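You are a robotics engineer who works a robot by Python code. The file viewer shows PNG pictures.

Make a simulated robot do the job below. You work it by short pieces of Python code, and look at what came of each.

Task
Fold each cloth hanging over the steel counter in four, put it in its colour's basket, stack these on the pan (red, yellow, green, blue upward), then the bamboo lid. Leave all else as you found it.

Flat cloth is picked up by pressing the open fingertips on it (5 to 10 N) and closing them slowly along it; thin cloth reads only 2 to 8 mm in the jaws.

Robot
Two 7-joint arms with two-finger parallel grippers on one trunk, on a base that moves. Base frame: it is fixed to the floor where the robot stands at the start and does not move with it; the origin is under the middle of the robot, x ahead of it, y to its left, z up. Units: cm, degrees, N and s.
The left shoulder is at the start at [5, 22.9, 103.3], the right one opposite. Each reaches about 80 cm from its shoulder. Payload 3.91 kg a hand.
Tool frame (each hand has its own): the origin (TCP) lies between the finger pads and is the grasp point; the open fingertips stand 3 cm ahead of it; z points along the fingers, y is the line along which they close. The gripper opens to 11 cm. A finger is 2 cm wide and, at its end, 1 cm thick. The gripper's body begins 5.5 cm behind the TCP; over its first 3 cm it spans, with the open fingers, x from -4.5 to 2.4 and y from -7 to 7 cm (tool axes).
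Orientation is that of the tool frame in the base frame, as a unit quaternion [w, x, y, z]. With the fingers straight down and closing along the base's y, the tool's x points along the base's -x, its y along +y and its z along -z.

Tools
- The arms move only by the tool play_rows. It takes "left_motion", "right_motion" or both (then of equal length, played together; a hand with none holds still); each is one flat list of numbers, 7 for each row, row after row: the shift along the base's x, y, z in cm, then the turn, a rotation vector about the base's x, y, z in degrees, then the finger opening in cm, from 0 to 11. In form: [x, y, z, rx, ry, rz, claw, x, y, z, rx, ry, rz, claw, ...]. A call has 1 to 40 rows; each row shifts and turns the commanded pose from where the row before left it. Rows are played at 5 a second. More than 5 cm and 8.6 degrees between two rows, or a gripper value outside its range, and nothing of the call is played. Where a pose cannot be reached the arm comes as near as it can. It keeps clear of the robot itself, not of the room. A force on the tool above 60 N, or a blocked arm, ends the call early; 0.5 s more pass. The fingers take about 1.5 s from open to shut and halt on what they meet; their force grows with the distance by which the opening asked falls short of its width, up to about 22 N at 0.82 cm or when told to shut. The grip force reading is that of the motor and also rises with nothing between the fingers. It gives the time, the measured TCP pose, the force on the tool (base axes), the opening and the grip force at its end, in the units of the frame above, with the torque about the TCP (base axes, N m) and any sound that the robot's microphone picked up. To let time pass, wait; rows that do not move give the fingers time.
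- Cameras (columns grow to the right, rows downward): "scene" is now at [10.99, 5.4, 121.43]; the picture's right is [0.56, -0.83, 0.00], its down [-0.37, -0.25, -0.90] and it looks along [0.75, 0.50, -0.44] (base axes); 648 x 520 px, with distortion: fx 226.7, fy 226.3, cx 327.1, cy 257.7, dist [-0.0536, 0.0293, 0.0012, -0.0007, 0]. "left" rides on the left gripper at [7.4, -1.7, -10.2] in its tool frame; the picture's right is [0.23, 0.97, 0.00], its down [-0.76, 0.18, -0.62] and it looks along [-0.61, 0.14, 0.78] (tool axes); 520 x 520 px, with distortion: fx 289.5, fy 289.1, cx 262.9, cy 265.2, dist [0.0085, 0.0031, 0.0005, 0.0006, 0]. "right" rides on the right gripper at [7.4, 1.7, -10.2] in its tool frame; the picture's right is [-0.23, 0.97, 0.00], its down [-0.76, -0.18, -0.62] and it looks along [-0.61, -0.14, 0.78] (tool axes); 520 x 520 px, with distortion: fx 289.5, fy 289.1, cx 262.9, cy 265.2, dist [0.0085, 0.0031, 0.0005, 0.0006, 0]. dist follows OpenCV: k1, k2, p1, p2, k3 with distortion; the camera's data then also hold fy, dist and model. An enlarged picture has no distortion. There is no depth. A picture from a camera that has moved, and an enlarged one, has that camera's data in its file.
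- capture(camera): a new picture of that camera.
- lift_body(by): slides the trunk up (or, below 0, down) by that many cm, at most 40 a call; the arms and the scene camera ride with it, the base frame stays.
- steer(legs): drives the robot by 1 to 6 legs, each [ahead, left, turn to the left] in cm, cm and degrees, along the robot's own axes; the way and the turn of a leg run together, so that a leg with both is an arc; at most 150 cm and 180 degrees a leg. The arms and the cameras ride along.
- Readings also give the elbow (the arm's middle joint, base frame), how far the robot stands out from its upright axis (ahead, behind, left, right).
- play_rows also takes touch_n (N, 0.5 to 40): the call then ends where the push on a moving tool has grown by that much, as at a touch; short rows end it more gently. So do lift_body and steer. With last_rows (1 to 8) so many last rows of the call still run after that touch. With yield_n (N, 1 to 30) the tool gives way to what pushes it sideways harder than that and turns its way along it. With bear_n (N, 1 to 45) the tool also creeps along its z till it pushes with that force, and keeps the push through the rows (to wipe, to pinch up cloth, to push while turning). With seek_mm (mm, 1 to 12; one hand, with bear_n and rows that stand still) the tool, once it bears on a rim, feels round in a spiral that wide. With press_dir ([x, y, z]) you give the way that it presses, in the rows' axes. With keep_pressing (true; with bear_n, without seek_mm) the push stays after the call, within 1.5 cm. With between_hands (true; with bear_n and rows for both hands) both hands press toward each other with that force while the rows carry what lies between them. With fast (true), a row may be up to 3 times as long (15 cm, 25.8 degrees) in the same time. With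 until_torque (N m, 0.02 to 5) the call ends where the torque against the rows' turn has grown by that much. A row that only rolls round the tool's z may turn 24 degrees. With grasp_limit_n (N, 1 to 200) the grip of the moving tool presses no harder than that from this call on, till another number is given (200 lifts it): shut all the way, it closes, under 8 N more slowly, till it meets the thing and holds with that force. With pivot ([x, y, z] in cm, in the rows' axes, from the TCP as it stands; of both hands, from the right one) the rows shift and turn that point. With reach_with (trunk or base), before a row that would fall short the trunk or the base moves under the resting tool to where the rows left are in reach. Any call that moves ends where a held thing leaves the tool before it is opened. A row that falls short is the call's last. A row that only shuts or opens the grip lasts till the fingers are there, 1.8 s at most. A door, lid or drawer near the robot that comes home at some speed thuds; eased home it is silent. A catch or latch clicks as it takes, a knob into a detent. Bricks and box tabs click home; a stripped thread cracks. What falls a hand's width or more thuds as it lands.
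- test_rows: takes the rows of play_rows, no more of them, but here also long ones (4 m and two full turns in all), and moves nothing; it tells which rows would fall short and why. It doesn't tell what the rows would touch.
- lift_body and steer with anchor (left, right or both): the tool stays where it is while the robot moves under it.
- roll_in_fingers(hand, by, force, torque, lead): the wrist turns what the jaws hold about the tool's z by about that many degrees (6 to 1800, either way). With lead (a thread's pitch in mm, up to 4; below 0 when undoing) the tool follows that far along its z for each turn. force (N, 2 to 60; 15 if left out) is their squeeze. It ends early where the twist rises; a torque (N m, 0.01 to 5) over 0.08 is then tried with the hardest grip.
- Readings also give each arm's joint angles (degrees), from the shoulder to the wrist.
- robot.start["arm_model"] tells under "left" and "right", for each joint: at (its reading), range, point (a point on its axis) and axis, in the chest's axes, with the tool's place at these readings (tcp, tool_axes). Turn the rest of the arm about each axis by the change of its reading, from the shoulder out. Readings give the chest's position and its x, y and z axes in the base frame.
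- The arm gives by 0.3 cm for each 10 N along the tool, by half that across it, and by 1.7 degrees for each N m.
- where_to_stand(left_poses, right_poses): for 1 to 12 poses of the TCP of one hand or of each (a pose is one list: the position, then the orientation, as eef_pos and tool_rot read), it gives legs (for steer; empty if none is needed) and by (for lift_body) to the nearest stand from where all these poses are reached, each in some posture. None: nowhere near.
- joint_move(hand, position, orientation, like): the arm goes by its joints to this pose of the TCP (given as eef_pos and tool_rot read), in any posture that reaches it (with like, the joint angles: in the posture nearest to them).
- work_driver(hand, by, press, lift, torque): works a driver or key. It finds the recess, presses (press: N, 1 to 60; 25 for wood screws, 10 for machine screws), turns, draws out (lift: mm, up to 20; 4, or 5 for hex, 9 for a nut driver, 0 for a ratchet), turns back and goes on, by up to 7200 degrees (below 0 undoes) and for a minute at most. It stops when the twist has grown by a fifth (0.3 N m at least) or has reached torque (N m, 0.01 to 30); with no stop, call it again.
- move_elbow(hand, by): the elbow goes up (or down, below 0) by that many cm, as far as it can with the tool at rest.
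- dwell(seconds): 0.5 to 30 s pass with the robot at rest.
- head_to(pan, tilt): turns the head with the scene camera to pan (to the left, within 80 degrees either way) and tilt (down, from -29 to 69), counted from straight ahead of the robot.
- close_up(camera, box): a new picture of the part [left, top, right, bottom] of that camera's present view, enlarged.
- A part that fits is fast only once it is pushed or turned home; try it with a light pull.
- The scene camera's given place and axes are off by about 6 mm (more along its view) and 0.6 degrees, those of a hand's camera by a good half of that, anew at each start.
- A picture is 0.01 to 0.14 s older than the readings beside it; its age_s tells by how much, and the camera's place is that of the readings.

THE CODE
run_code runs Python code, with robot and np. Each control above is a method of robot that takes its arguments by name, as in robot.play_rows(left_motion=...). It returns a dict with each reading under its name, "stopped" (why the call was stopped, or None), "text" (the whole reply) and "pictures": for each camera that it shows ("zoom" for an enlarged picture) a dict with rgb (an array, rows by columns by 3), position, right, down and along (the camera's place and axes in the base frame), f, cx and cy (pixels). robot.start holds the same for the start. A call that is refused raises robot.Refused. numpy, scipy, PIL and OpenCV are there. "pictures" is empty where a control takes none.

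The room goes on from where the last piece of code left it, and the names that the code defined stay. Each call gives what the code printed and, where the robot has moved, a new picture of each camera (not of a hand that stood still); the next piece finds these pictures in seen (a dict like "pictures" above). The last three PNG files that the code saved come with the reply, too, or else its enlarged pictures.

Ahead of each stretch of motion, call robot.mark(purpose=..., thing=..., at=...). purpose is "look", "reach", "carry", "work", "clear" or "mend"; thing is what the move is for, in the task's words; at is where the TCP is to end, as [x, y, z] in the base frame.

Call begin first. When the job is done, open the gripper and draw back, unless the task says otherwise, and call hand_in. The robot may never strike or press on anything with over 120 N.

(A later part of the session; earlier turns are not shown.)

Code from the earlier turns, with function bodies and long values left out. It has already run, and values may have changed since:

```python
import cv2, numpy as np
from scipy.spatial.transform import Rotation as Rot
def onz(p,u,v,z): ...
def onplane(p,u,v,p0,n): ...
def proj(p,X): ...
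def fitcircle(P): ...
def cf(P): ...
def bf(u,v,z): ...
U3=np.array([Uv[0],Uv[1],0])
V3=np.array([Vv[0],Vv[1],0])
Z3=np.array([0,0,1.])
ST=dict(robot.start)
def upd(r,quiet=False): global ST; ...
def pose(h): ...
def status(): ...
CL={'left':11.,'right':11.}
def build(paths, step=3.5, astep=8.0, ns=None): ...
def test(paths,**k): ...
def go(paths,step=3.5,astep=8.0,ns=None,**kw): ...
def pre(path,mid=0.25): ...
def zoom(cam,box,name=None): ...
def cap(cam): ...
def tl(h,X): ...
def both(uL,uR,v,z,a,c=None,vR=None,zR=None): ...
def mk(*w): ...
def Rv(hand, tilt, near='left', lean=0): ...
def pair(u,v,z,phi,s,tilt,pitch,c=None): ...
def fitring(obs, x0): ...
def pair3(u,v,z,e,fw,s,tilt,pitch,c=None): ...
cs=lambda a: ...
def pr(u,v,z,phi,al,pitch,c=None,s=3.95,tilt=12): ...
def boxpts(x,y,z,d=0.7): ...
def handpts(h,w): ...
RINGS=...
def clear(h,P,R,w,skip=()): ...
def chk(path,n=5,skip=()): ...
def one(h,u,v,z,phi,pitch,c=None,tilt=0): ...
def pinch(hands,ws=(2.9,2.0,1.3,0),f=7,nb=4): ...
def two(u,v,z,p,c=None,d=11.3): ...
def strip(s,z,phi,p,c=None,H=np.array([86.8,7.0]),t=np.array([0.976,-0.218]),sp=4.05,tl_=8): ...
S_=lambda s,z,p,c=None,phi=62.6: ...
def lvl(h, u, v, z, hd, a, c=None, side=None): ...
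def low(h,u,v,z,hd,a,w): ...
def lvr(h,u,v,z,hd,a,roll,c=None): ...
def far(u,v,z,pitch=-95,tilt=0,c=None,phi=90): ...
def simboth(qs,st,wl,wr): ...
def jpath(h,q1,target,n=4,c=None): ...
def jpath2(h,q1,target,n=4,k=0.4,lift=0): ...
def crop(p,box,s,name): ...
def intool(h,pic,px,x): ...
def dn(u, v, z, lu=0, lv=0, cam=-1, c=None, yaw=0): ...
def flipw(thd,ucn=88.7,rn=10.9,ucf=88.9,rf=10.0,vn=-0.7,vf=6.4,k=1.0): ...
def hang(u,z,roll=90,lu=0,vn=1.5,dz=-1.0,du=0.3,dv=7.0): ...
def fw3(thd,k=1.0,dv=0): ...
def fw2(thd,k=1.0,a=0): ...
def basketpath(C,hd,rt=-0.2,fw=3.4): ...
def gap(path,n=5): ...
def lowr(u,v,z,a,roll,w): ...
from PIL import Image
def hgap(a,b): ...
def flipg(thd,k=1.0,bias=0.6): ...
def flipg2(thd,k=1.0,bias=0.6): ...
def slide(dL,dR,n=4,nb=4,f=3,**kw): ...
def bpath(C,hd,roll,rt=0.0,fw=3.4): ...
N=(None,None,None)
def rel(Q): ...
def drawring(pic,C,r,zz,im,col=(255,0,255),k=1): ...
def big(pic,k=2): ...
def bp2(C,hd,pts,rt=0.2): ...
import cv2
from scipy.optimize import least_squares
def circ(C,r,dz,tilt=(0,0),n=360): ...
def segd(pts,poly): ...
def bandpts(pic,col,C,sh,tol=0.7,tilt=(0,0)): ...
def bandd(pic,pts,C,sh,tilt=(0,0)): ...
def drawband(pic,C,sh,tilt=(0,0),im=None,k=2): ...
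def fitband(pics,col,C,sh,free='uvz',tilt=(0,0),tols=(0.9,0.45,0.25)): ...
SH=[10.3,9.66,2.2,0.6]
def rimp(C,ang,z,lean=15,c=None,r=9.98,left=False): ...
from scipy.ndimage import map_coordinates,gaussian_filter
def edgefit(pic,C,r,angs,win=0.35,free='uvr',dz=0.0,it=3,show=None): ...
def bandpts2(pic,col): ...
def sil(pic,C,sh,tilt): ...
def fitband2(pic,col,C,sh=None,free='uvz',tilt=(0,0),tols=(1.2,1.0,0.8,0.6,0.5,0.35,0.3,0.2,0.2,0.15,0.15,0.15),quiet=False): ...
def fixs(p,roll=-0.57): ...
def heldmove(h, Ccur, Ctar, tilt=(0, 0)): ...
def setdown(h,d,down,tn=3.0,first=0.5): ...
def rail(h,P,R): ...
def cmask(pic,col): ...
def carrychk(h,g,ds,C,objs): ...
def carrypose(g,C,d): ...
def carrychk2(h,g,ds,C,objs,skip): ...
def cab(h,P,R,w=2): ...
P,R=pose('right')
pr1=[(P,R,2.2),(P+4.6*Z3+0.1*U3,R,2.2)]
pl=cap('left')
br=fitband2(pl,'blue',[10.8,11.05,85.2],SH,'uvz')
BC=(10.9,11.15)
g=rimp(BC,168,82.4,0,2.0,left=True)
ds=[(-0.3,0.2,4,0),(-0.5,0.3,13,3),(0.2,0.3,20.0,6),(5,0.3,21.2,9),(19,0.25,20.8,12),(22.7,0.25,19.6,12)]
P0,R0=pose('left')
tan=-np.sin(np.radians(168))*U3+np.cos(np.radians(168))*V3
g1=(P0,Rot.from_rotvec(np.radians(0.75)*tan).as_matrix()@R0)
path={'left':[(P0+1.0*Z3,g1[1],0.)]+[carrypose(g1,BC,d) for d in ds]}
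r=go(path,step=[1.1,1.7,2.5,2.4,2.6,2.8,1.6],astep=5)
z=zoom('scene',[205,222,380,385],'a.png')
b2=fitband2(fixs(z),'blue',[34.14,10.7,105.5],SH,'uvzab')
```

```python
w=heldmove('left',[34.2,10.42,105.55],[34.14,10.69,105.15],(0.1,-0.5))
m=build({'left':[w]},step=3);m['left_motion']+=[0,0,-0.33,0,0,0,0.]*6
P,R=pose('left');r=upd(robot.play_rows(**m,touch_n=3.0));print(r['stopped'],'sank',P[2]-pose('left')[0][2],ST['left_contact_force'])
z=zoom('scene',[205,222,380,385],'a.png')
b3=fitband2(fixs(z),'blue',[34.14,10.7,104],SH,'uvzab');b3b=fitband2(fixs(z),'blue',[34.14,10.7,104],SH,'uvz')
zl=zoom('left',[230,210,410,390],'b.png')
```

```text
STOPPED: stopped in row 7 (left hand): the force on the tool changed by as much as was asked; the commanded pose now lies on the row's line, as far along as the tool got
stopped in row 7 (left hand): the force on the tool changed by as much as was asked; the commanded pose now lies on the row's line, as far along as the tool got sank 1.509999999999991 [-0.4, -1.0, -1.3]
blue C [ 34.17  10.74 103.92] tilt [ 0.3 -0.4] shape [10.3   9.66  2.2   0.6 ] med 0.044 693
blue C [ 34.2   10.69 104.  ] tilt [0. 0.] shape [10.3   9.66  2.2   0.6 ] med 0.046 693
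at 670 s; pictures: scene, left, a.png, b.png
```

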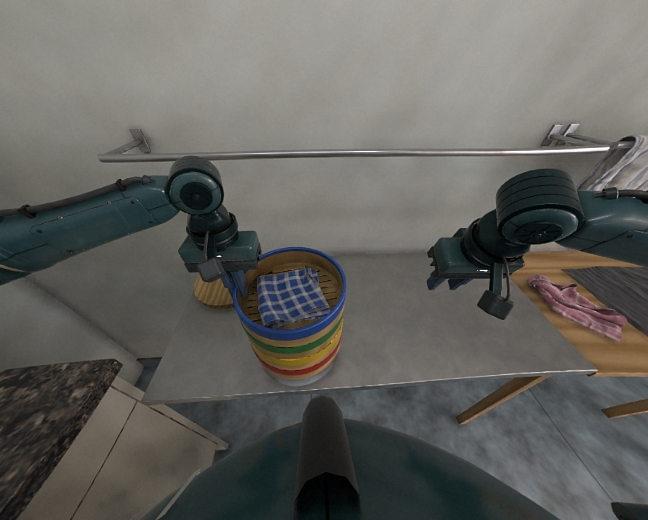

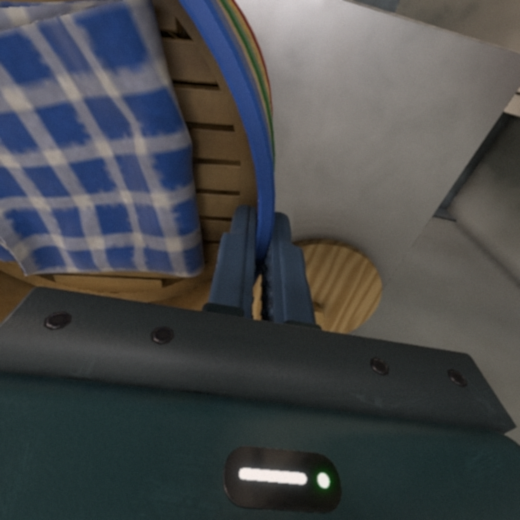

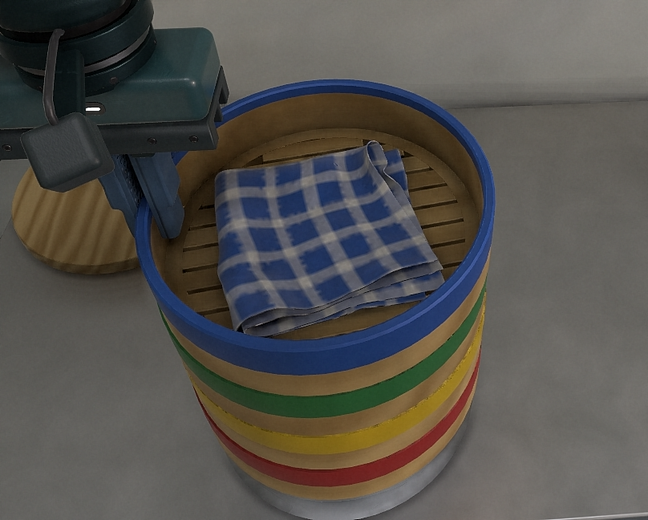

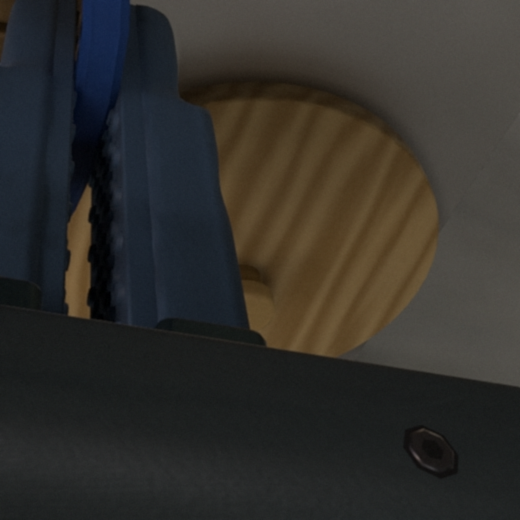

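```python
RINGS['blue']=[33.55,11.6,103.0]
P,R=pose('left')
p1=[(P-0.1*Z3,R,2.2),(P+4.4*Z3,R,2.2)]
p2=[dn(15.5,15,103,0,10,-1,3.4),dn(11.5,27,94.5,0,20,-1,4.6),dn(10.65,32.6,89.3,0,22,-1,5.0)]
path={'left':p1+p2};test(path);pre(path);chk(path);print([rail('left',p[0],p[1]) for p in path['left']])
robot.mark(purpose='clear',thing='blue basket',at=list(map(float,p1[1][0])))
r=go({'left':p1},step=[1,2],ns=[3,0]);print(r['stopped'])
robot.mark(purpose='reach',thing='bamboo lid',at=list(map(float,dn(10.65,33.6,83.5,0,22,-1)[0])))
r=go({'left':p2},step=[3.2,3.2,2.4]);print(r['stopped'])
status()
z=zoom('scene',[205,222,380,385]);xbl=fitband2(fixs(z),'blue',[34.14,10.7,104],SH,'uvz');fitband2(fixs(z),'blue',[34.14,10.7,104],SH,'uvzab')
zs=zoom('scene',[180,235,280,315],'a.png')
zl=zoom('left',[170,80,370,280],'b.png')
```

```text
14 rows: every row is in reach
  left [ 87.  42. -81. 113.  91. -97.  70.] 0.0 elbow [ -3.96  -0.19 118.38] min z 117.2
  left [ 95.  42. -82. 111.  98. -99.  70.] 0.0 elbow [ -3.79  -0.13 121.74] min z 118.7
  left [ 95.  56. -86. 115.  87. -91.  59.] 0.0 elbow [ -9.21  -5.6  121.23] min z 121.2
  left [ 85.  51. -91.  95.  72. -71.  46.] 0.0 elbow [ -7.57  -3.63 117.64] min z 117.6
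  left [ 79.  43. -91.  78.  70. -63.  39.] 0.0 elbow [ -4.51  -1.05 115.  ] min z 115.0
left [((-0.2, 'blue'), (5.8, 'blue')), ((0.6, 'blue'), (6.7, 'blue')), ((1.1, 'blue'), (8.0, 'blue')), ((5.7, 'blue'), (4.7, 'blue')), ((8.9, 'top'), (7.6, 'blue'))]
[11.9, 12.9, 12.9, 5.2, 5.0]
None
None
t 675.1 robot [ 38.51 -29.33 119.33] hd 0.3
left tcp [10.64 31.55 92.09] tip [10.66 32.67 89.31] w 4.87 gf 0.1 F [-0.3, -1.1, 0.1] q [74.3, 43.2, -82.6, 77.6, 66.8, -65.9, 37.3] el [ -4.44  -1.4  113.09]
right tcp [ 61.91   8.79 105.81] tip [ 61.98   9.82 102.99] w 3.06 gf 0.0 F [-0.1, -0.5, -0.5] q [84.0, 65.7, -73.2, 135.4, 77.1, -93.7, 72.1] el [ 88.61  -9.61 118.38]
blue C [ 34.19  10.72 103.9 ] tilt [0. 0.] shape [10.3   9.66  2.2   0.6 ] med 0.049 797
blue C [ 34.16  10.79 103.79] tilt [ 0.5 -0.4] shape [10.3   9.66  2.2   0.6 ] med 0.044 797
at 675 s; pictures: scene, left, a.png, b.png
```

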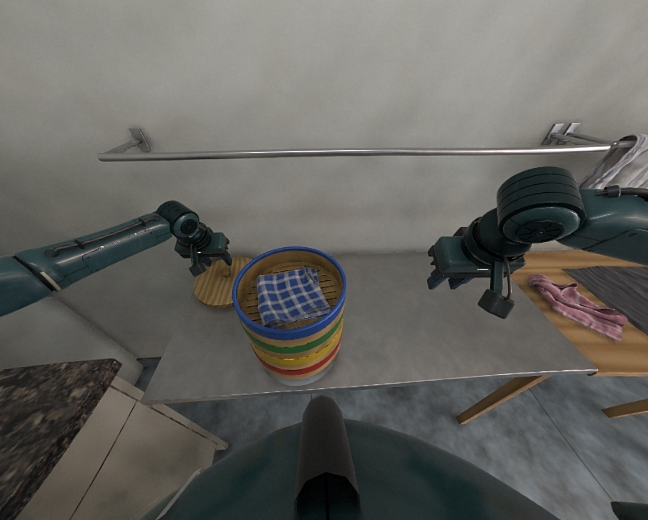

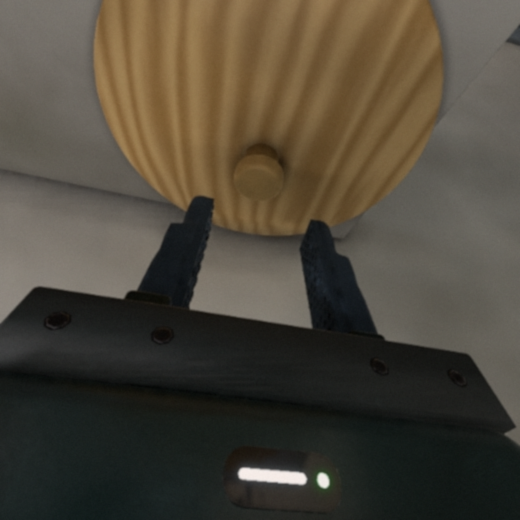

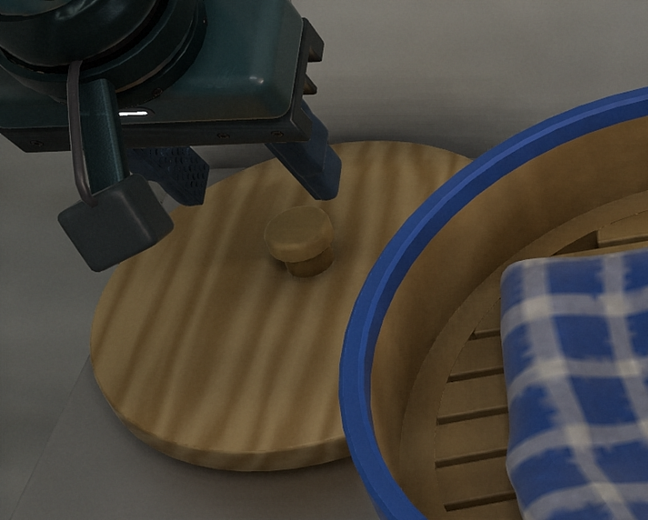

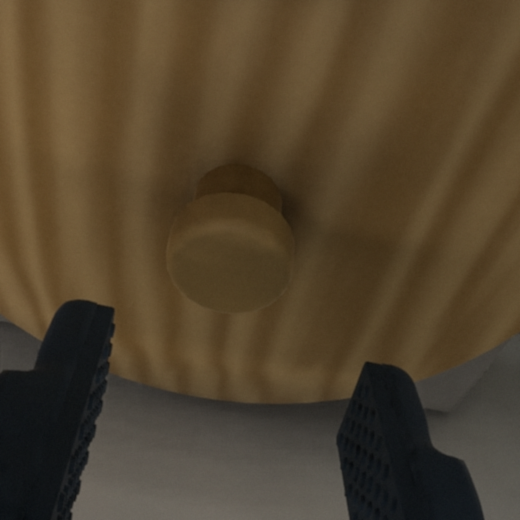

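```python
pl=cap('left')
op=[(94,60),(102,2),(100,110),(125,160),(170,205),(225,230),(270,236),(345,221),(400,180),(432,130),(444,70),(430,2)]
for zz in(81,81.5,82,82.5):
    print(zz,fitcircle([cf(onz(pl,a,b,zz)) for a,b in op]))
xl_,pts=edgefit(pl,[10.7,33.6,81.7],10.3,np.arange(-30,210,4),win=0.5,free='uvz')
for zz in(84.5,85,85.5,86):
    a,b=cf(onz(zl,166,255,zz-0.4)),cf(onz(zl,295,255,zz-0.4));print(zz,cf(onz(zl,230,268,zz)),np.linalg.norm(a-b).round(2))
for zz in(82,82.5,83,83.5): print('stem base',zz,cf(onz(zl,239,198,zz)),cf(onz(zl,240,163,zz)))
zs2=fixs(zs)
ops=[(90,345),(100,385),(130,422),(180,444),(250,453),(320,443),(103,298),(215,182),(290,154),(370,141),(440,147)]
for zz in(82,82.5,83): print('scene',zz,fitcircle([cf(onz(zs2,a,b,zz)) for a,b in ops]))
for zz in(85.5,86,86.5): print('scene knob',zz,cf(onz(zs2,298,227,zz)))
```

```text
81 (array([11.06, 33.95]), np.float64(10.80337041109047), np.float64(0.08848572103084625))
81.5 (array([11.1 , 33.57]), np.float64(10.495634067369675), np.float64(0.08596518612133595))
82 (array([11.13, 33.19]), np.float64(10.18789772364875), np.float64(0.08344465121182122))
82.5 (array([11.17, 32.82]), np.float64(9.880161379927957), np.float64(0.08092411630231193))
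edge [11.05 33.19 81.71 10.3 ] med 0.043 59
84.5 [10.87 34.21 84.5 ] 3.26
85 [10.92 33.73 85.  ] 3.15
85.5 [10.97 33.25 85.5 ] 3.04
86 [11.03 32.77 86.  ] 2.92
stem base 82 [10.89 34.13 82.  ] [11.09 33.09 82.  ]
stem base 82.5 [10.93 33.72 82.5 ] [11.13 32.72 82.5 ]
stem base 83 [10.97 33.32 83.  ] [11.17 32.34 83.  ]
stem base 83.5 [11.02 32.91 83.5 ] [11.2  31.97 83.5 ]
scene 82 (array([11.33, 33.21]), np.float64(10.48648689880652), np.float64(0.06501462036897039))
scene 82.5 (array([11.59, 32.73]), np.float64(10.38742694321612), np.float64(0.06440046374353438))
scene 83 (array([11.85, 32.25]), np.float64(10.288366987625654), np.float64(0.06378630711809416))
scene knob 85.5 [11.15 33.43 85.5 ]
scene knob 86 [11.44 32.91 86.  ]
scene knob 86.5 [11.72 32.39 86.5 ]
at 675 s; pictures: none, as the robot has not moved
```

```python
LC=(11.03,33.25)
g=dn(LC[0],LC[1]+0.5,83.6,0,22,-1,4.4)
ds=[(0,-1.2,3,0),(-0.3,-8,10.5,0),(-0.3,-15,19,0),(0.5,-18.5,24.8,0),(6,-20.3,25.9,0),(19,-21.5,25.4,0),(22.5,-21.65,24.2,0)]
carrychk2('left',g,ds,LC,[(33.55,11.6,103.15)],())
path={'left':[g]+[carrypose(g,LC,d) for d in ds]}
test(path);pre(path)
```

```text
basket/rail/hand clearance [(9.7, 7.4, 8.2), (5.9, 6.4, 7.0), (3.1, 7.6, 6.4), (1.9, 12.7, 8.9), (1.9, 14.2, 13.0), (2.2, 15.8, 13.0), (1.0, 17.0, 11.8)]
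20 rows: every row is in reach
  left [ 69.  38. -84.  69.  64. -60.  36.] 0.0 elbow [ -2.39  -0.58 110.55] min z 110.6
  left [ 71.  42. -82.  76.  64. -64.  38.] 0.0 elbow [ -3.89  -1.36 111.72] min z 110.7
  left [ 76.  54. -80.  99.  66. -74.  46.] 0.0 elbow [ -8.71  -5.42 114.87] min z 112.0
  left [ 84.  64. -76. 117.  74. -86.  52.] 0.0 elbow [-11.54  -9.09 118.17] min z 115.2
  left [ 92.  65. -73. 122.  82. -93.  55.] 0.0 elbow [-11.94  -9.81 120.42] min z 118.4
  left [ 97.  57. -75. 125.  84. -96.  67.] 0.0 elbow [ -9.61  -6.28 122.03] min z 120.5
  left [102.  32. -82. 121.  84. -96.  87.] 0.0 elbow [  0.33   2.04 125.21] min z 122.3
  left [104.  26. -87. 118.  84. -93.  92.] 0.0 elbow [  3.52   3.3  126.56] min z 125.4
at 675 s; pictures: scene
```

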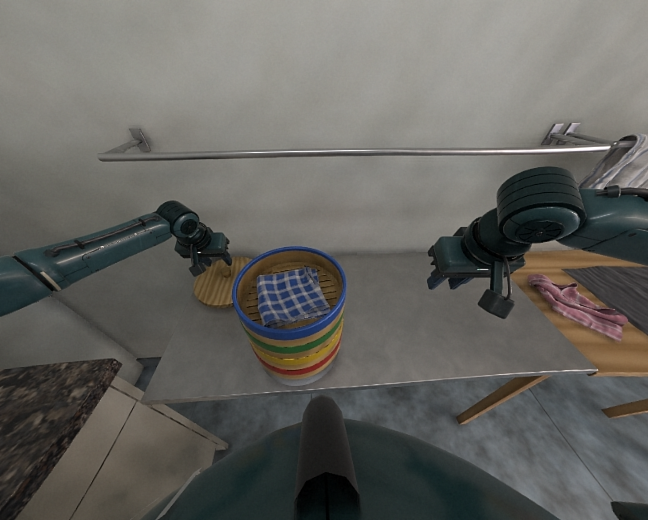

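```python
robot.mark(purpose='reach',thing='bamboo lid',at=list(map(float,g[0])))
r=go({'left':[dn(LC[0],LC[1]+0.3,86.4,0,22,-1,4.6),g]},step=1.6);print(r['stopped'],ST['left_contact_force'])
r=go({'left':[(None,None,0.)]});print(ST['left_gripper_width'],ST['left_finger_force'],ST['left_contact_force'])
assert 2.4<ST['left_gripper_width']<3.5
g1=pose('left')
path={'left':[(g1[0]+1.0*Z3,g1[1],0.)]+[carrypose(g1,LC,d) for d in ds]}
robot.mark(purpose='carry',thing='bamboo lid',at=list(map(float,path['left'][-1][0]-1.6*Z3)))
r=go(path,step=[1.1,1.8,2.7,2.8,2.6,2.6,2.8,1.6],astep=5);print(r['stopped'])
status()
z=zoom('scene',[205,222,380,385],'a.png')
```

```text
None [-0.1, -0.8, 2.8]
2.89 21.7 [-1.2, -0.9, 4.3]
STOPPED: stopped in row 5 (left hand): the held thing left the tool; the commanded pose is now the measured one
stopped in row 5 (left hand): the held thing left the tool; the commanded pose is now the measured one
t 678.2 robot [ 38.51 -29.34 119.46] hd 0.3
left tcp [10.95 29.27 91.81] tip [10.94 30.39 89.03] w 0.0 gf 15.9 F [-0.2, -1.0, 0.1] q [73.4, 46.2, -83.3, 84.4, 64.3, -66.8, 41.6] el [ -5.68  -2.55 113.1 ]
right tcp [ 61.91   8.77 105.82] tip [ 61.97   9.8  103.  ] w 3.06 gf 0.1 F [-0.6, -0.5, -0.4] q [83.8, 65.7, -73.3, 135.5, 76.8, -93.5, 72.2] el [ 88.59  -9.59 118.5 ]
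at 678 s; pictures: scene, left, a.png
```

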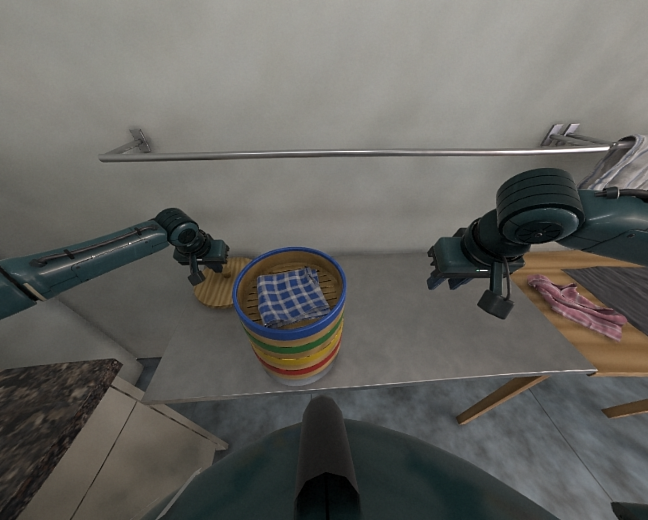

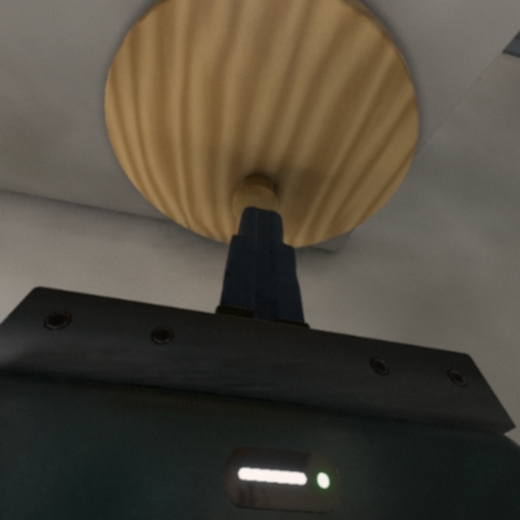

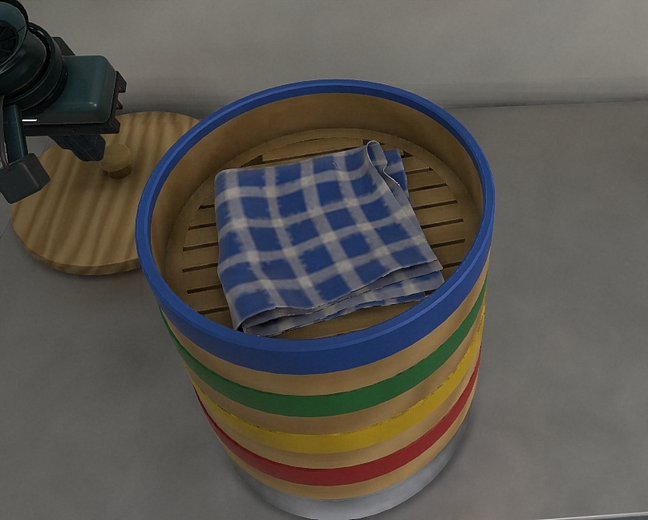

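```python
print(r['text'][-900:])
pl2=cap('left')
xl2,pts=edgefit(pl2,[11.0,33.4,81.7],10.3,np.arange(-60,240,4),win=0.9,free='uvz',it=4)
zl2=zoom('left',[210,150,310,250],'b.png')
zs3=zoom('scene',[215,247,260,283],'a.png')
im=big(pl2);drawring(pl2,xl2,10.3,xl2[2],im,k=2);Image.fromarray(im).save('c.png')
```

```text
0.0
left_finger_force: 15.9
left_joint angles: [73.4, 46.2, -83.3, 84.4, 64.3, -66.8, 41.6]
left_elbow: [40.11, 56.31, 113.1]
right_eef_pos: [71.87, -4.42, 105.82]
right_tool_rot: [0.173, -0.12, 0.977, 0.023]
right_contact_force: [-0.6, -0.5, -0.4]
right_wrist_torque: [0.07, -0.09, 0.05]
right_gripper_width: 3.06
right_finger_force: 0.1
right_joint angles: [83.8, 65.7, -73.3, 135.5, 76.8, -93.5, 72.2]
right_elbow: [62.71, -35.48, 118.5]
left joints allow a turn about the tool's z of: [220.0, -200.0]
trunk travel left (down, up): [-41.5, 8.8]
robot x, y, heading: [28.38, 5.98, 18.4]
stands out: [61.0, 30.0, 50.0, 56.0]
chest position: [28.31, 6.13, 119.46]
chest axes: [[0.9489, 0.3157, 0.0003], [-0.3157, 0.9489, 0.0], [-0.0003, -0.0001, 1.0]]
head pan, tilt: [-3.9, 41.9]
stops so far: 1
stopped in row 5 (left hand): the held thing left the tool; the commanded pose is now the measured one
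edge [11.   33.15 81.61 10.3 ] med 0.047 72
at 678 s; pictures: b.png, a.png, c.png
```

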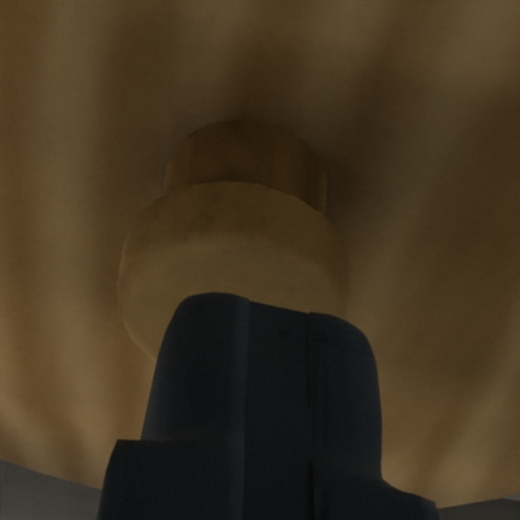

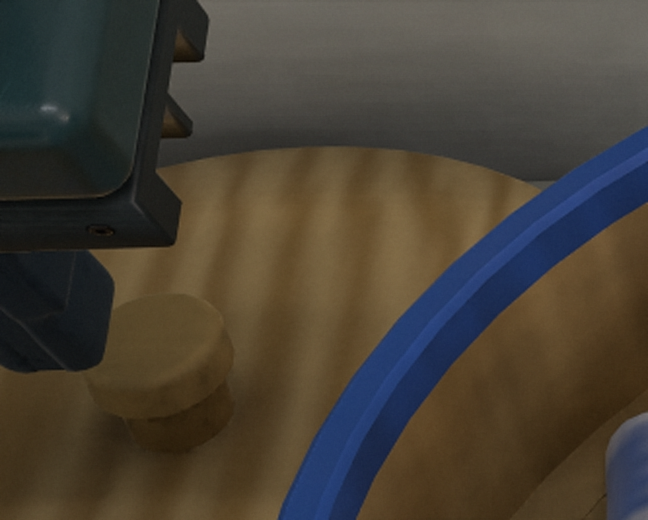

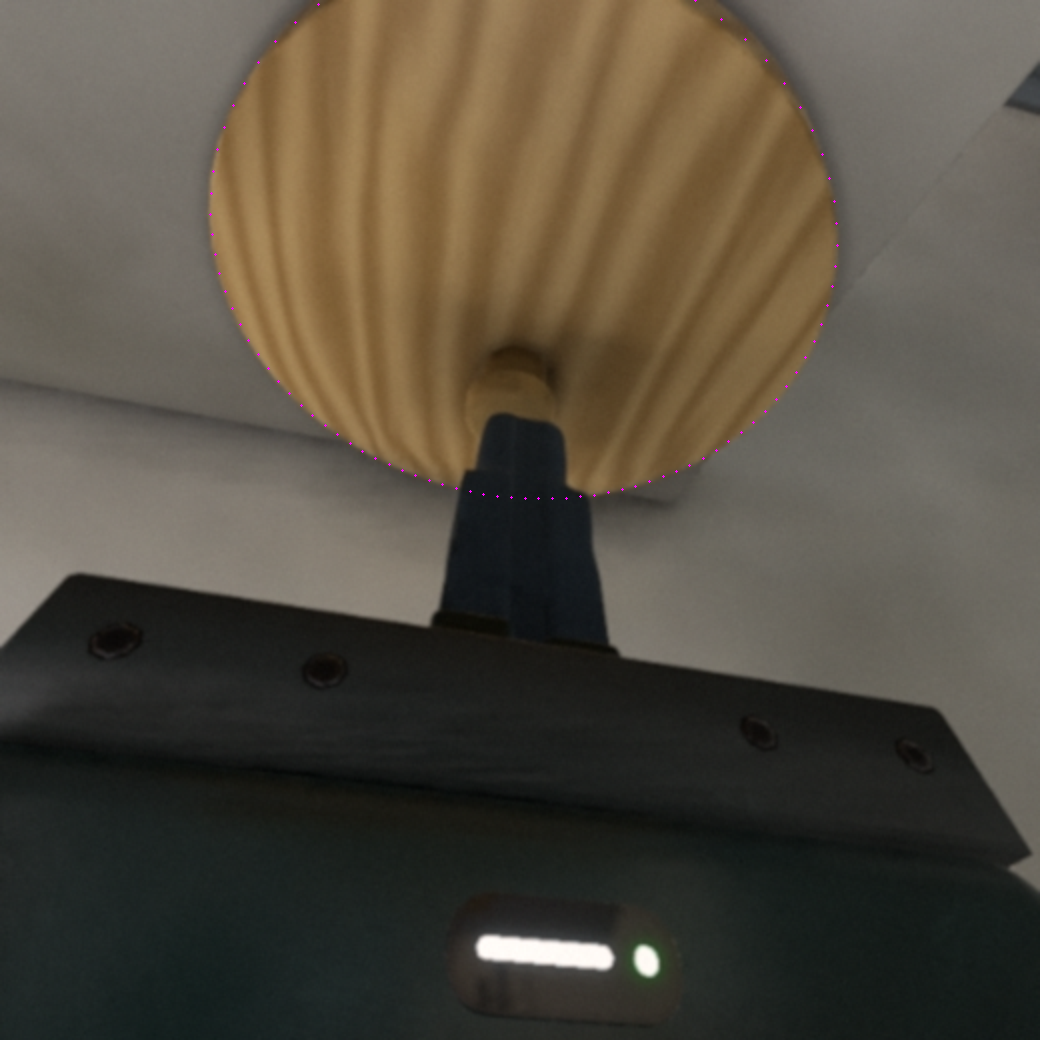

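```python
for nm,pic,(x,y),v in(('stem base',zl,(240,163),32.1),('stem base',zl2,(245,120),32.1),('cap low',zl,(230,193),31.65),('cap low',zl2,(228,181),31.65),('cap top near',zl,(228,228),31.8),('cap top near',zl2,(228,236),31.8),('cap top far',zl,(232,312),34.6)):
    print(nm,cf(onplane(pic,x,y,bf(11,v,83),V3)).round(2))
s3=fixs(zs3)
for nm,(x,y),v in(('stem base',(175,452),31.6),('cap low',(150,419),31.15),('cap top far',(175,293),34.1)):
    print('scene',nm,cf(onplane(s3,x,y,bf(11,v,83),V3)).round(2))
print(cf(g1[0]+3*g1[1][:,2]))
for sx in(1,-1): print('pad edge',cf(g1[0]+g1[1]@np.array([sx,0,3])),cf(g1[0]+g1[1]@np.array([sx,0,1])))
```

```text
stem base [11.19 32.1  83.32]
stem base [11.19 32.1  83.11]
cap low [11.36 31.65 84.98]
cap low [11.36 31.65 84.69]
cap top near [11.29 31.8  85.88]
cap top near [11.26 31.8  85.43]
cap top far [10.63 34.6  85.54]
scene stem base [11.58 31.6  83.72]
scene cap low [11.6  31.15 85.23]
scene cap top far [11.59 34.1  86.1 ]
[11.05 33.77 83.82]
pad edge [11.05 32.84 83.44] [11.06 32.1  85.3 ]
pad edge [11.06 34.7  84.19] [11.06 33.95 86.05]
at 678 s; pictures: none, as the robot has not moved
```

```python
CL['left']=0.
LC=(11.05,33.2)
g=dn(LC[0],LC[1]+0.45,83.85,0,18,-1,4.2)
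print(rail('left',g[0]+4*Z3,g[1]))
robot.mark(purpose='mend',thing='bamboo lid',at=list(map(float,g[0])))
r=go({'left':[dn(LC[0],LC[1]-0.6,88.0,0,20,-1,3.6),dn(LC[0],LC[1]+0.2,86.6,0,18,-1,4.4),g]},step=1.4,ns=[4,2,2]);print(r['stopped'],ST['left_contact_force'])
r=go({'left':[(None,None,0.)]});print(ST['left_gripper_width'],ST['left_finger_force'],ST['left_contact_force'])
za_=zoom('left',[200,150,330,280])
g1=pose('left')
r=go({'left':[(g1[0]+0.7*Z3,g1[1],0.)]},step=0.35);print(r['stopped'],ST['left_gripper_width'],ST['left_finger_force'],ST['left_contact_force'],pose('left')[0][2]-g1[0][2])
zb2=zoom('left',[200,150,330,280])
Image.fromarray(np.hstack([za_['rgb'],zb2['rgb']])).save('b.png')
zs3=zoom('scene',[180,235,280,315],'a.png')
```

```text
4.8
None [-0.4, -1.2, 0.3]
2.89 21.7 [-0.3, -1.2, 0.4]
None 2.89 22.0 [-0.6, -1.1, -1.4] 0.7599999999999909
at 682 s; pictures: scene, left, b.png, a.png
```

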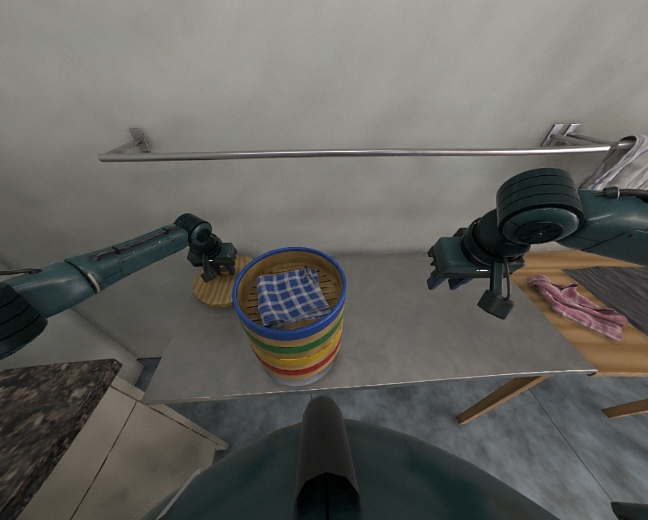

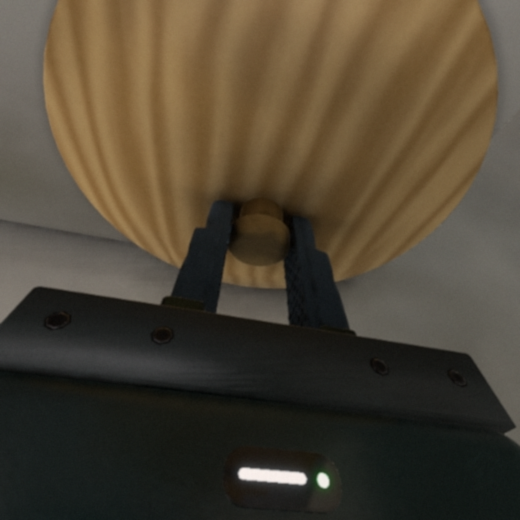

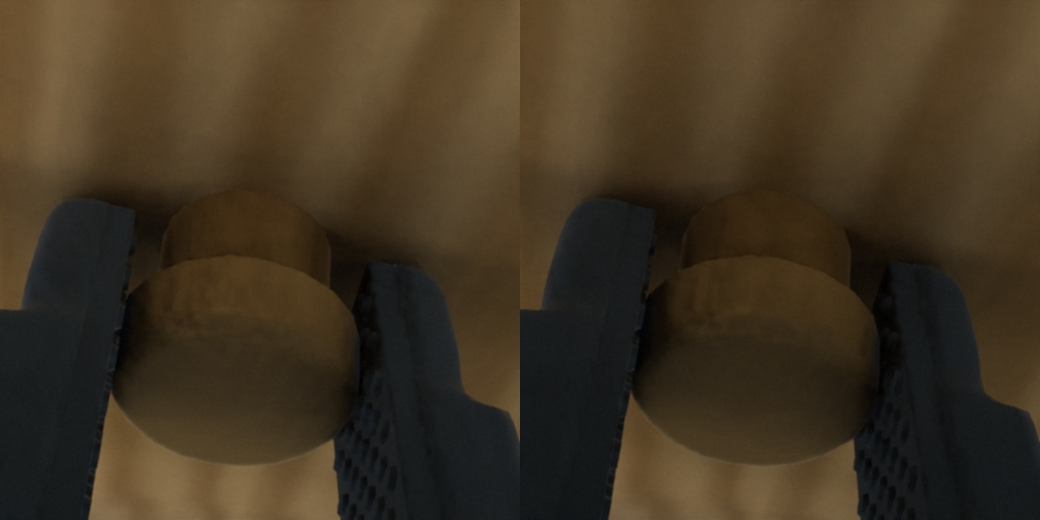

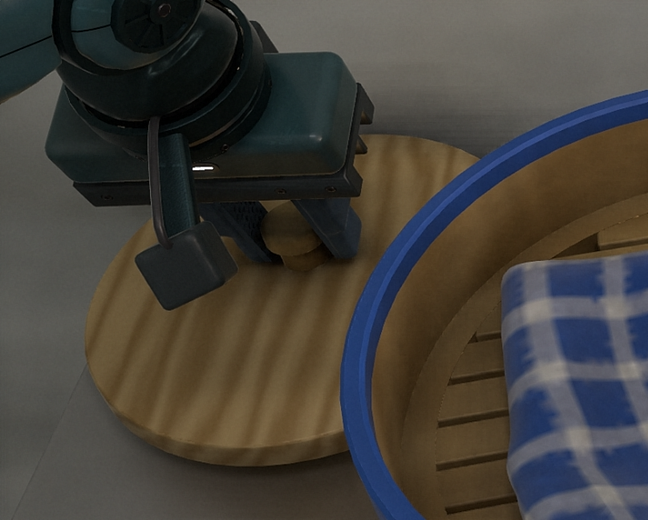

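```python
ds=[(0,-1.2,3,0),(-0.2,-4.2,6,0),(-0.3,-8.5,10.5,0),(-0.3,-15,19,0),(0.5,-18.5,24.8,0),(6,-20.3,25.9,0),(19,-21.5,25.4,0),(22.5,-21.6,24.2,0)]
carrychk2('left',g1,ds,LC,[(33.55,11.6,103.15)],())
path={'left':[carrypose(g1,LC,d) for d in ds]};test(path)
robot.mark(purpose='carry',thing='bamboo lid',at=list(map(float,path['left'][-1][0]-1.6*Z3)))
r=go({'left':path['left'][:2]},step=1.4);print(r['stopped'],ST['left_gripper_width'],ST['left_finger_force'],ST['left_contact_force'])
zc2=zoom('left',[200,150,330,280])
Image.fromarray(np.hstack([zb2['rgb'],zc2['rgb']])).save('b.png')
```

```text
basket/rail/hand clearance [(9.7, 6.2, 8.5), (7.9, 5.2, 8.2), (5.6, 5.2, 7.1), (3.0, 6.5, 6.6), (1.8, 11.9, 9.3), (1.9, 13.6, 13.5), (2.2, 15.2, 13.5), (1.0, 16.3, 12.4)]
19 rows: every row is in reach
None 2.89 22.0 [0.1, -0.9, -1.0]
at 684 s; pictures: scene, left, b.png
```

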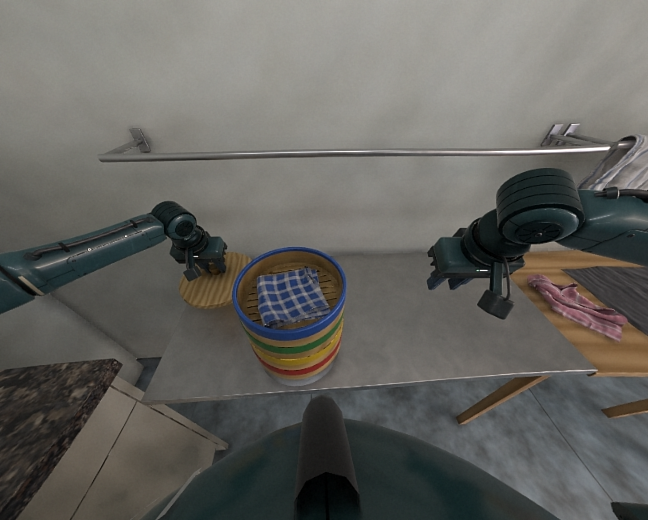

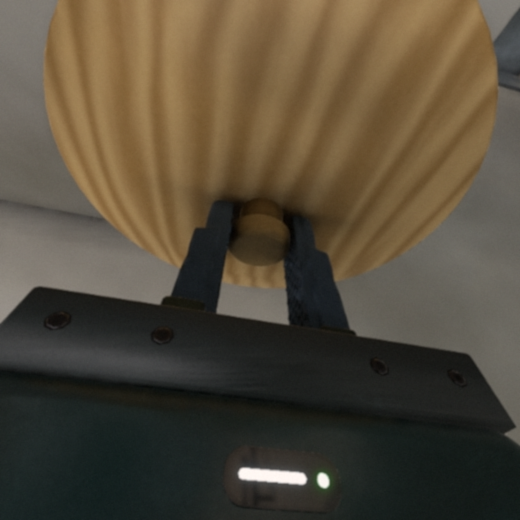

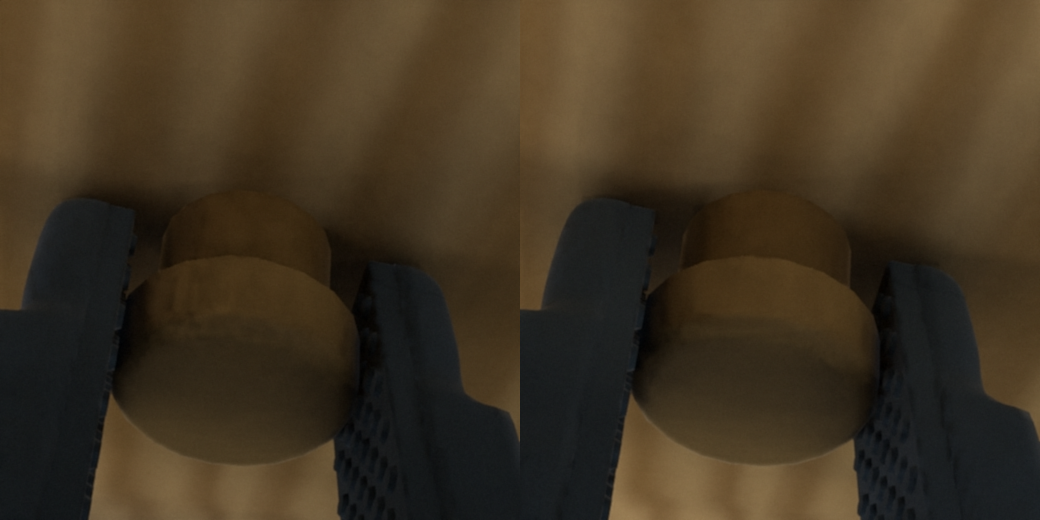

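```python
r=go({'left':path['left'][2:]},step=[2.2,2.4,2.3,2.2,2.4,1.4]);print(r['stopped'])
status()
z=zoom('scene',[205,210,380,375],'a.png')
```

```text
None
t 688.7 robot [ 38.51 -29.33 119.44] hd 0.3
left tcp [ 33.47  11.15 110.85] tip [ 33.47  12.08 108.  ] w 2.89 gf 22.4 F [0.2, -0.7, -1.0] q [98.9, 25.3, -80.8, 115.2, 84.8, -98.1, 88.5] el [  3.79   3.9  124.21]
right tcp [ 61.91   8.8  105.81] tip [ 61.97   9.83 102.99] w 3.06 gf 0.0 F [-0.3, -0.4, -0.3] q [83.8, 65.7, -73.3, 135.5, 76.9, -93.6, 72.2] el [ 88.59  -9.59 118.5 ]
at 689 s; pictures: scene, left, a.png
```

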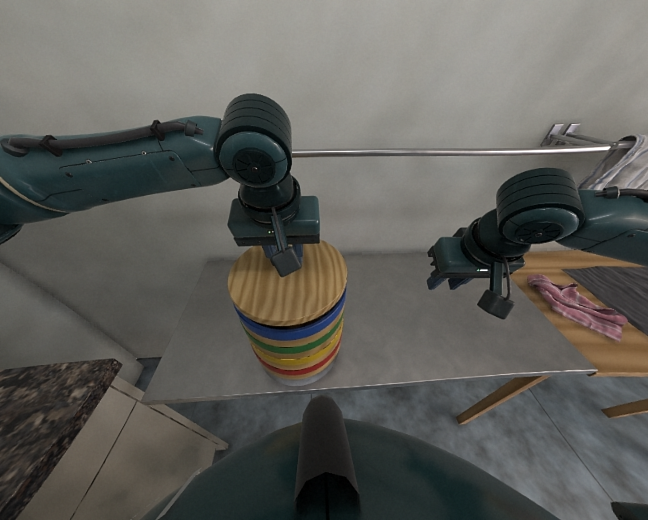

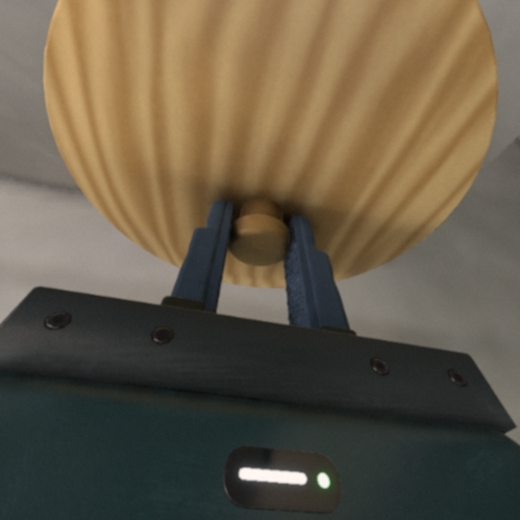

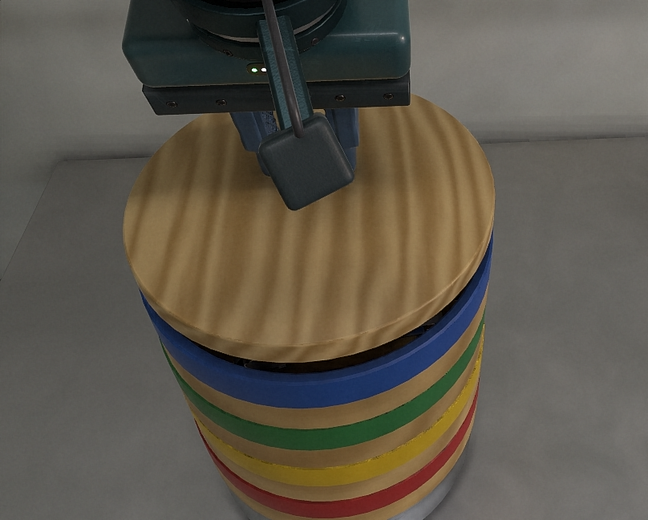

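```python
zf=fixs(z)
def edgepts(pic,C,r,dz,angs,win):
    g=gaussian_filter(pic['rgb'].astype(float),(0.8,0.8,0));o=[]
    for a in np.radians(angs):
        rs=r+np.linspace(-win,win,61);p=proj(pic,np.array([bf(C[0]+q*np.cos(a),C[1]+q*np.sin(a),C[2]+dz) for q in rs]))
        c=np.stack([map_coordinates(g[...,k],[p[:,1],p[:,0]],order=1) for k in range(3)],1);w=c[:,0]-c[:,2];o.append(p[np.gradient(w).argmin()])
    return np.array(o)
C=np.array([34.15,10.7,106.6])
far=edgepts(zf,C,10.3,0,list(range(125,185,3))+list(range(5,62,3)),0.9);near=edgepts(zf,C,10.3,-1.05,range(222,345,3),0.9)
for t_ in(0.9,1.05,1.2):
    def f(x): return np.concatenate([[np.linalg.norm(cf(onz(zf,a,b,x[2]+dz))[:2]-x[:2])-10.3 for a,b in P_] for P_,dz in((far,0),(near,-t_))])
    s=least_squares(lambda d:f(C+d),np.zeros(3),loss='soft_l1',f_scale=0.05);print(t_,(C+s.x).round(2),np.median(np.abs(s.fun)).round(3))
im=big(z)
for x,y in np.vstack([far,near]): cv2.circle(im,(int(2*x+.5),int(2*y+.5)),2,(255,0,255),-1)
drawring(zf,C+s.x,10.3,(C+s.x)[2],im,col=(0,255,255),k=2)
Image.fromarray(im).save('a.png')
fitband2(zf,'blue',xbl[:3],SH,'uv')
```

```text
0.9 [ 34.23  10.63 107.  ] 0.046
1.05 [ 34.21  10.75 106.93] 0.043
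1.2 [ 34.2   10.87 106.87] 0.037
blue C [ 34.11  10.72 103.9 ] tilt [0. 0.] shape [10.3   9.66  2.2   0.6 ] med 0.045 316
at 689 s; pictures: a.png
```

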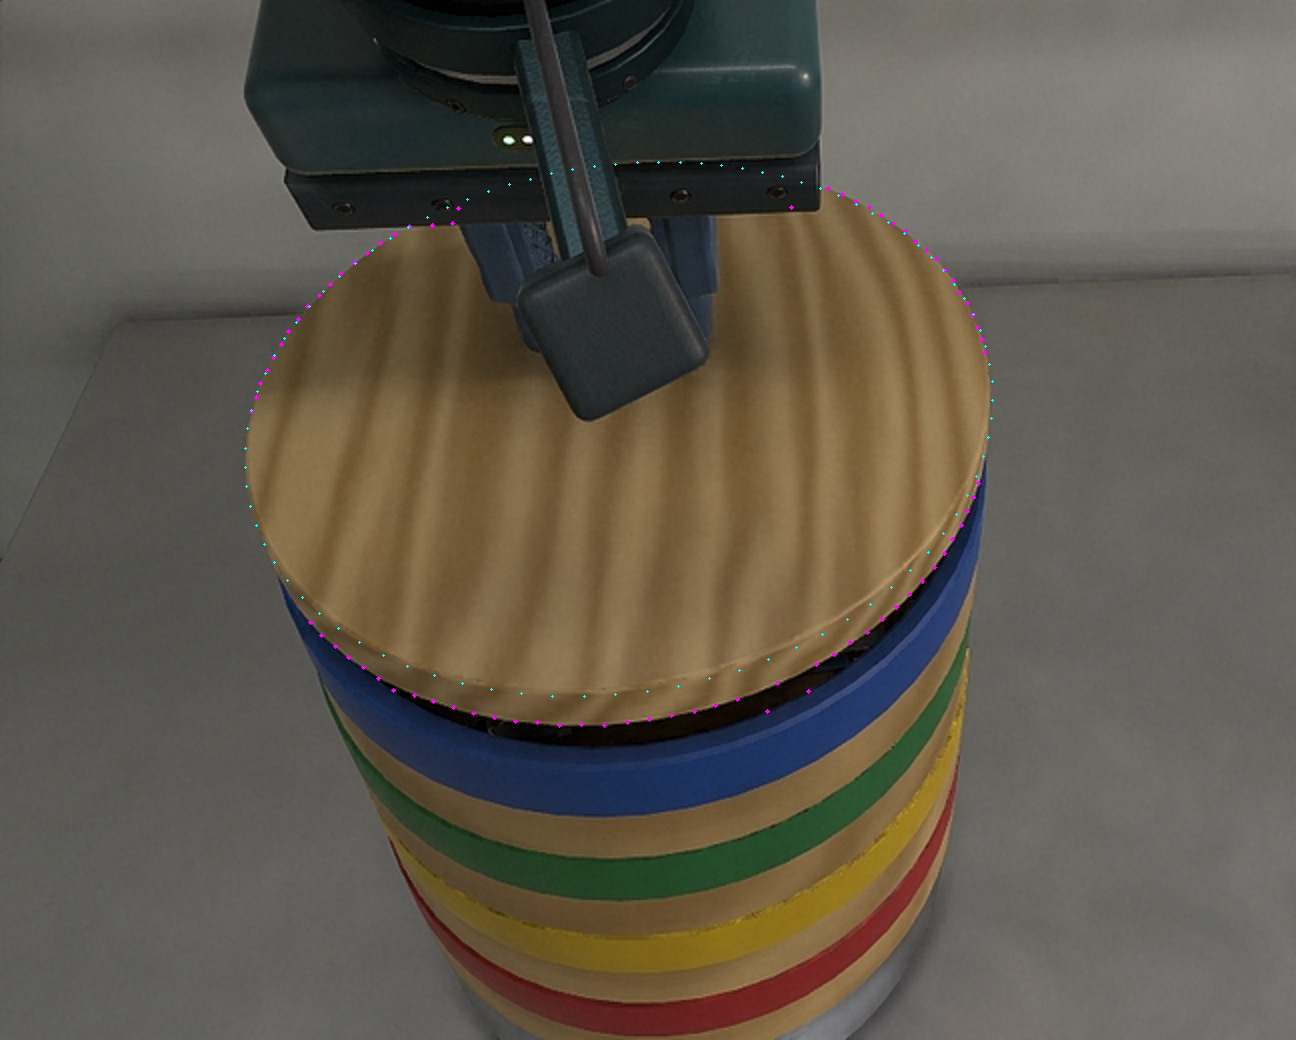

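```python
r=setdown('left',(-0.04,-0.15),2.4,first=0.4)
z=zoom('scene',[205,210,380,375],'a.png')
zl=cap('left')
```

```text
STOPPED: stopped in row 7 (left hand): the force on the tool changed by as much as was asked; the commanded pose now lies on the row's line, as far along as the tool got
stopped in row 7 (left hand): the force on the tool changed by as much as was asked; the commanded pose now lies on the row's line, as far along as the tool got sank 1.6 F [-0.2, -1.0, 0.7] M [0.15, 0.01, 0.05]
at 690 s; pictures: scene, left, a.png
```

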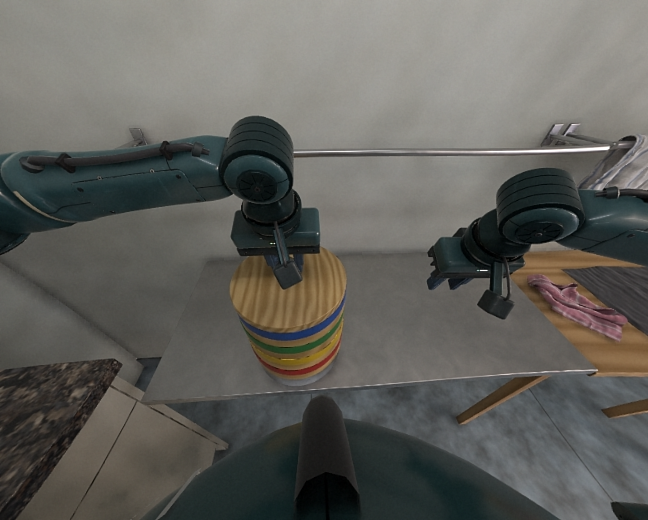

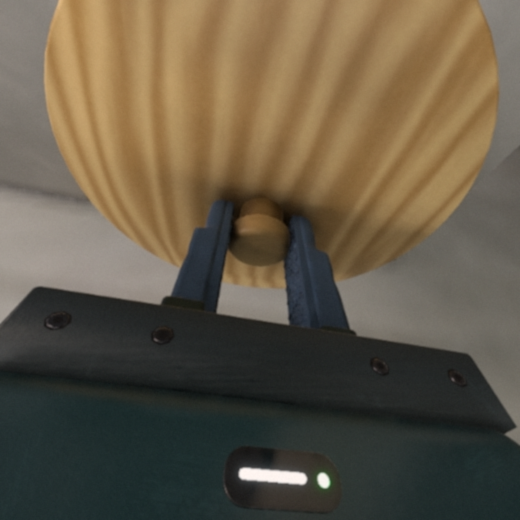

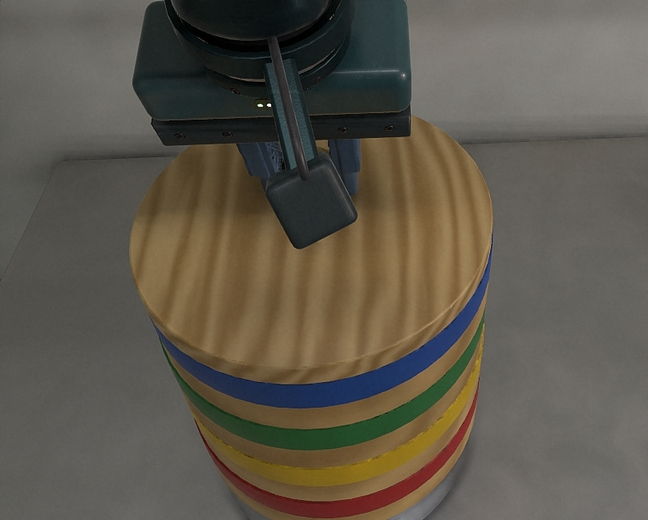

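```python
P,R=pose('left')
path={'left':[(P,R,4.8),(P+4.5*Z3-1.2*V3,R,5.5),dn(22,9,112,0,20,-1,6.5),dn(11,8,110,0,20,-1,7.0)]}
test(path);pre(path)
robot.mark(purpose='clear',thing='bamboo lid',at=list(map(float,path['left'][-1][0])))
r=go(path,step=[1,2,3.2,3.2],ns=[3,0,0,0]);print(r['stopped'])
status()
z=zoom('scene',[205,215,380,395],'a.png')
zz_=zoom('scene',[430,100,648,380],'b.png')
```

```text
11 rows: every row is in reach
  left [101.  26. -86. 116.  85. -94.  90.] 0.0 elbow [  3.53   3.7  124.98] min z 123.5
  left [109.  26. -85. 116.  93. -95.  90.] 0.0 elbow [  3.59   2.7  128.78] min z 125.4
  left [112.  50. -85. 129.  96. -94.  79.] 0.0 elbow [ -7.02  -4.71 127.86] min z 127.9
  left [111.  74. -87. 134.  93. -93.  60.] 0.0 elbow [-13.83 -14.82 123.39] min z 123.4
None
t 694.0 robot [ 38.51 -29.33 119.41] hd 0.3
left tcp [ 11.01   7.02 112.86] tip [ 11.02   8.04 110.04] w 6.89 gf 0.0 F [-0.1, -1.2, -0.1] q [99.6, 73.3, -73.9, 133.6, 92.1, -96.2, 59.9] el [-13.77 -14.11 121.69]
right tcp [ 61.93   8.8  105.81] tip [ 61.99   9.83 102.99] w 3.06 gf 0.1 F [-0.3, -0.2, -0.6] q [83.9, 65.7, -73.2, 135.4, 77.0, -93.6, 72.1] el [ 88.61  -9.61 118.4 ]
at 694 s; pictures: scene, left, a.png, b.png
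```

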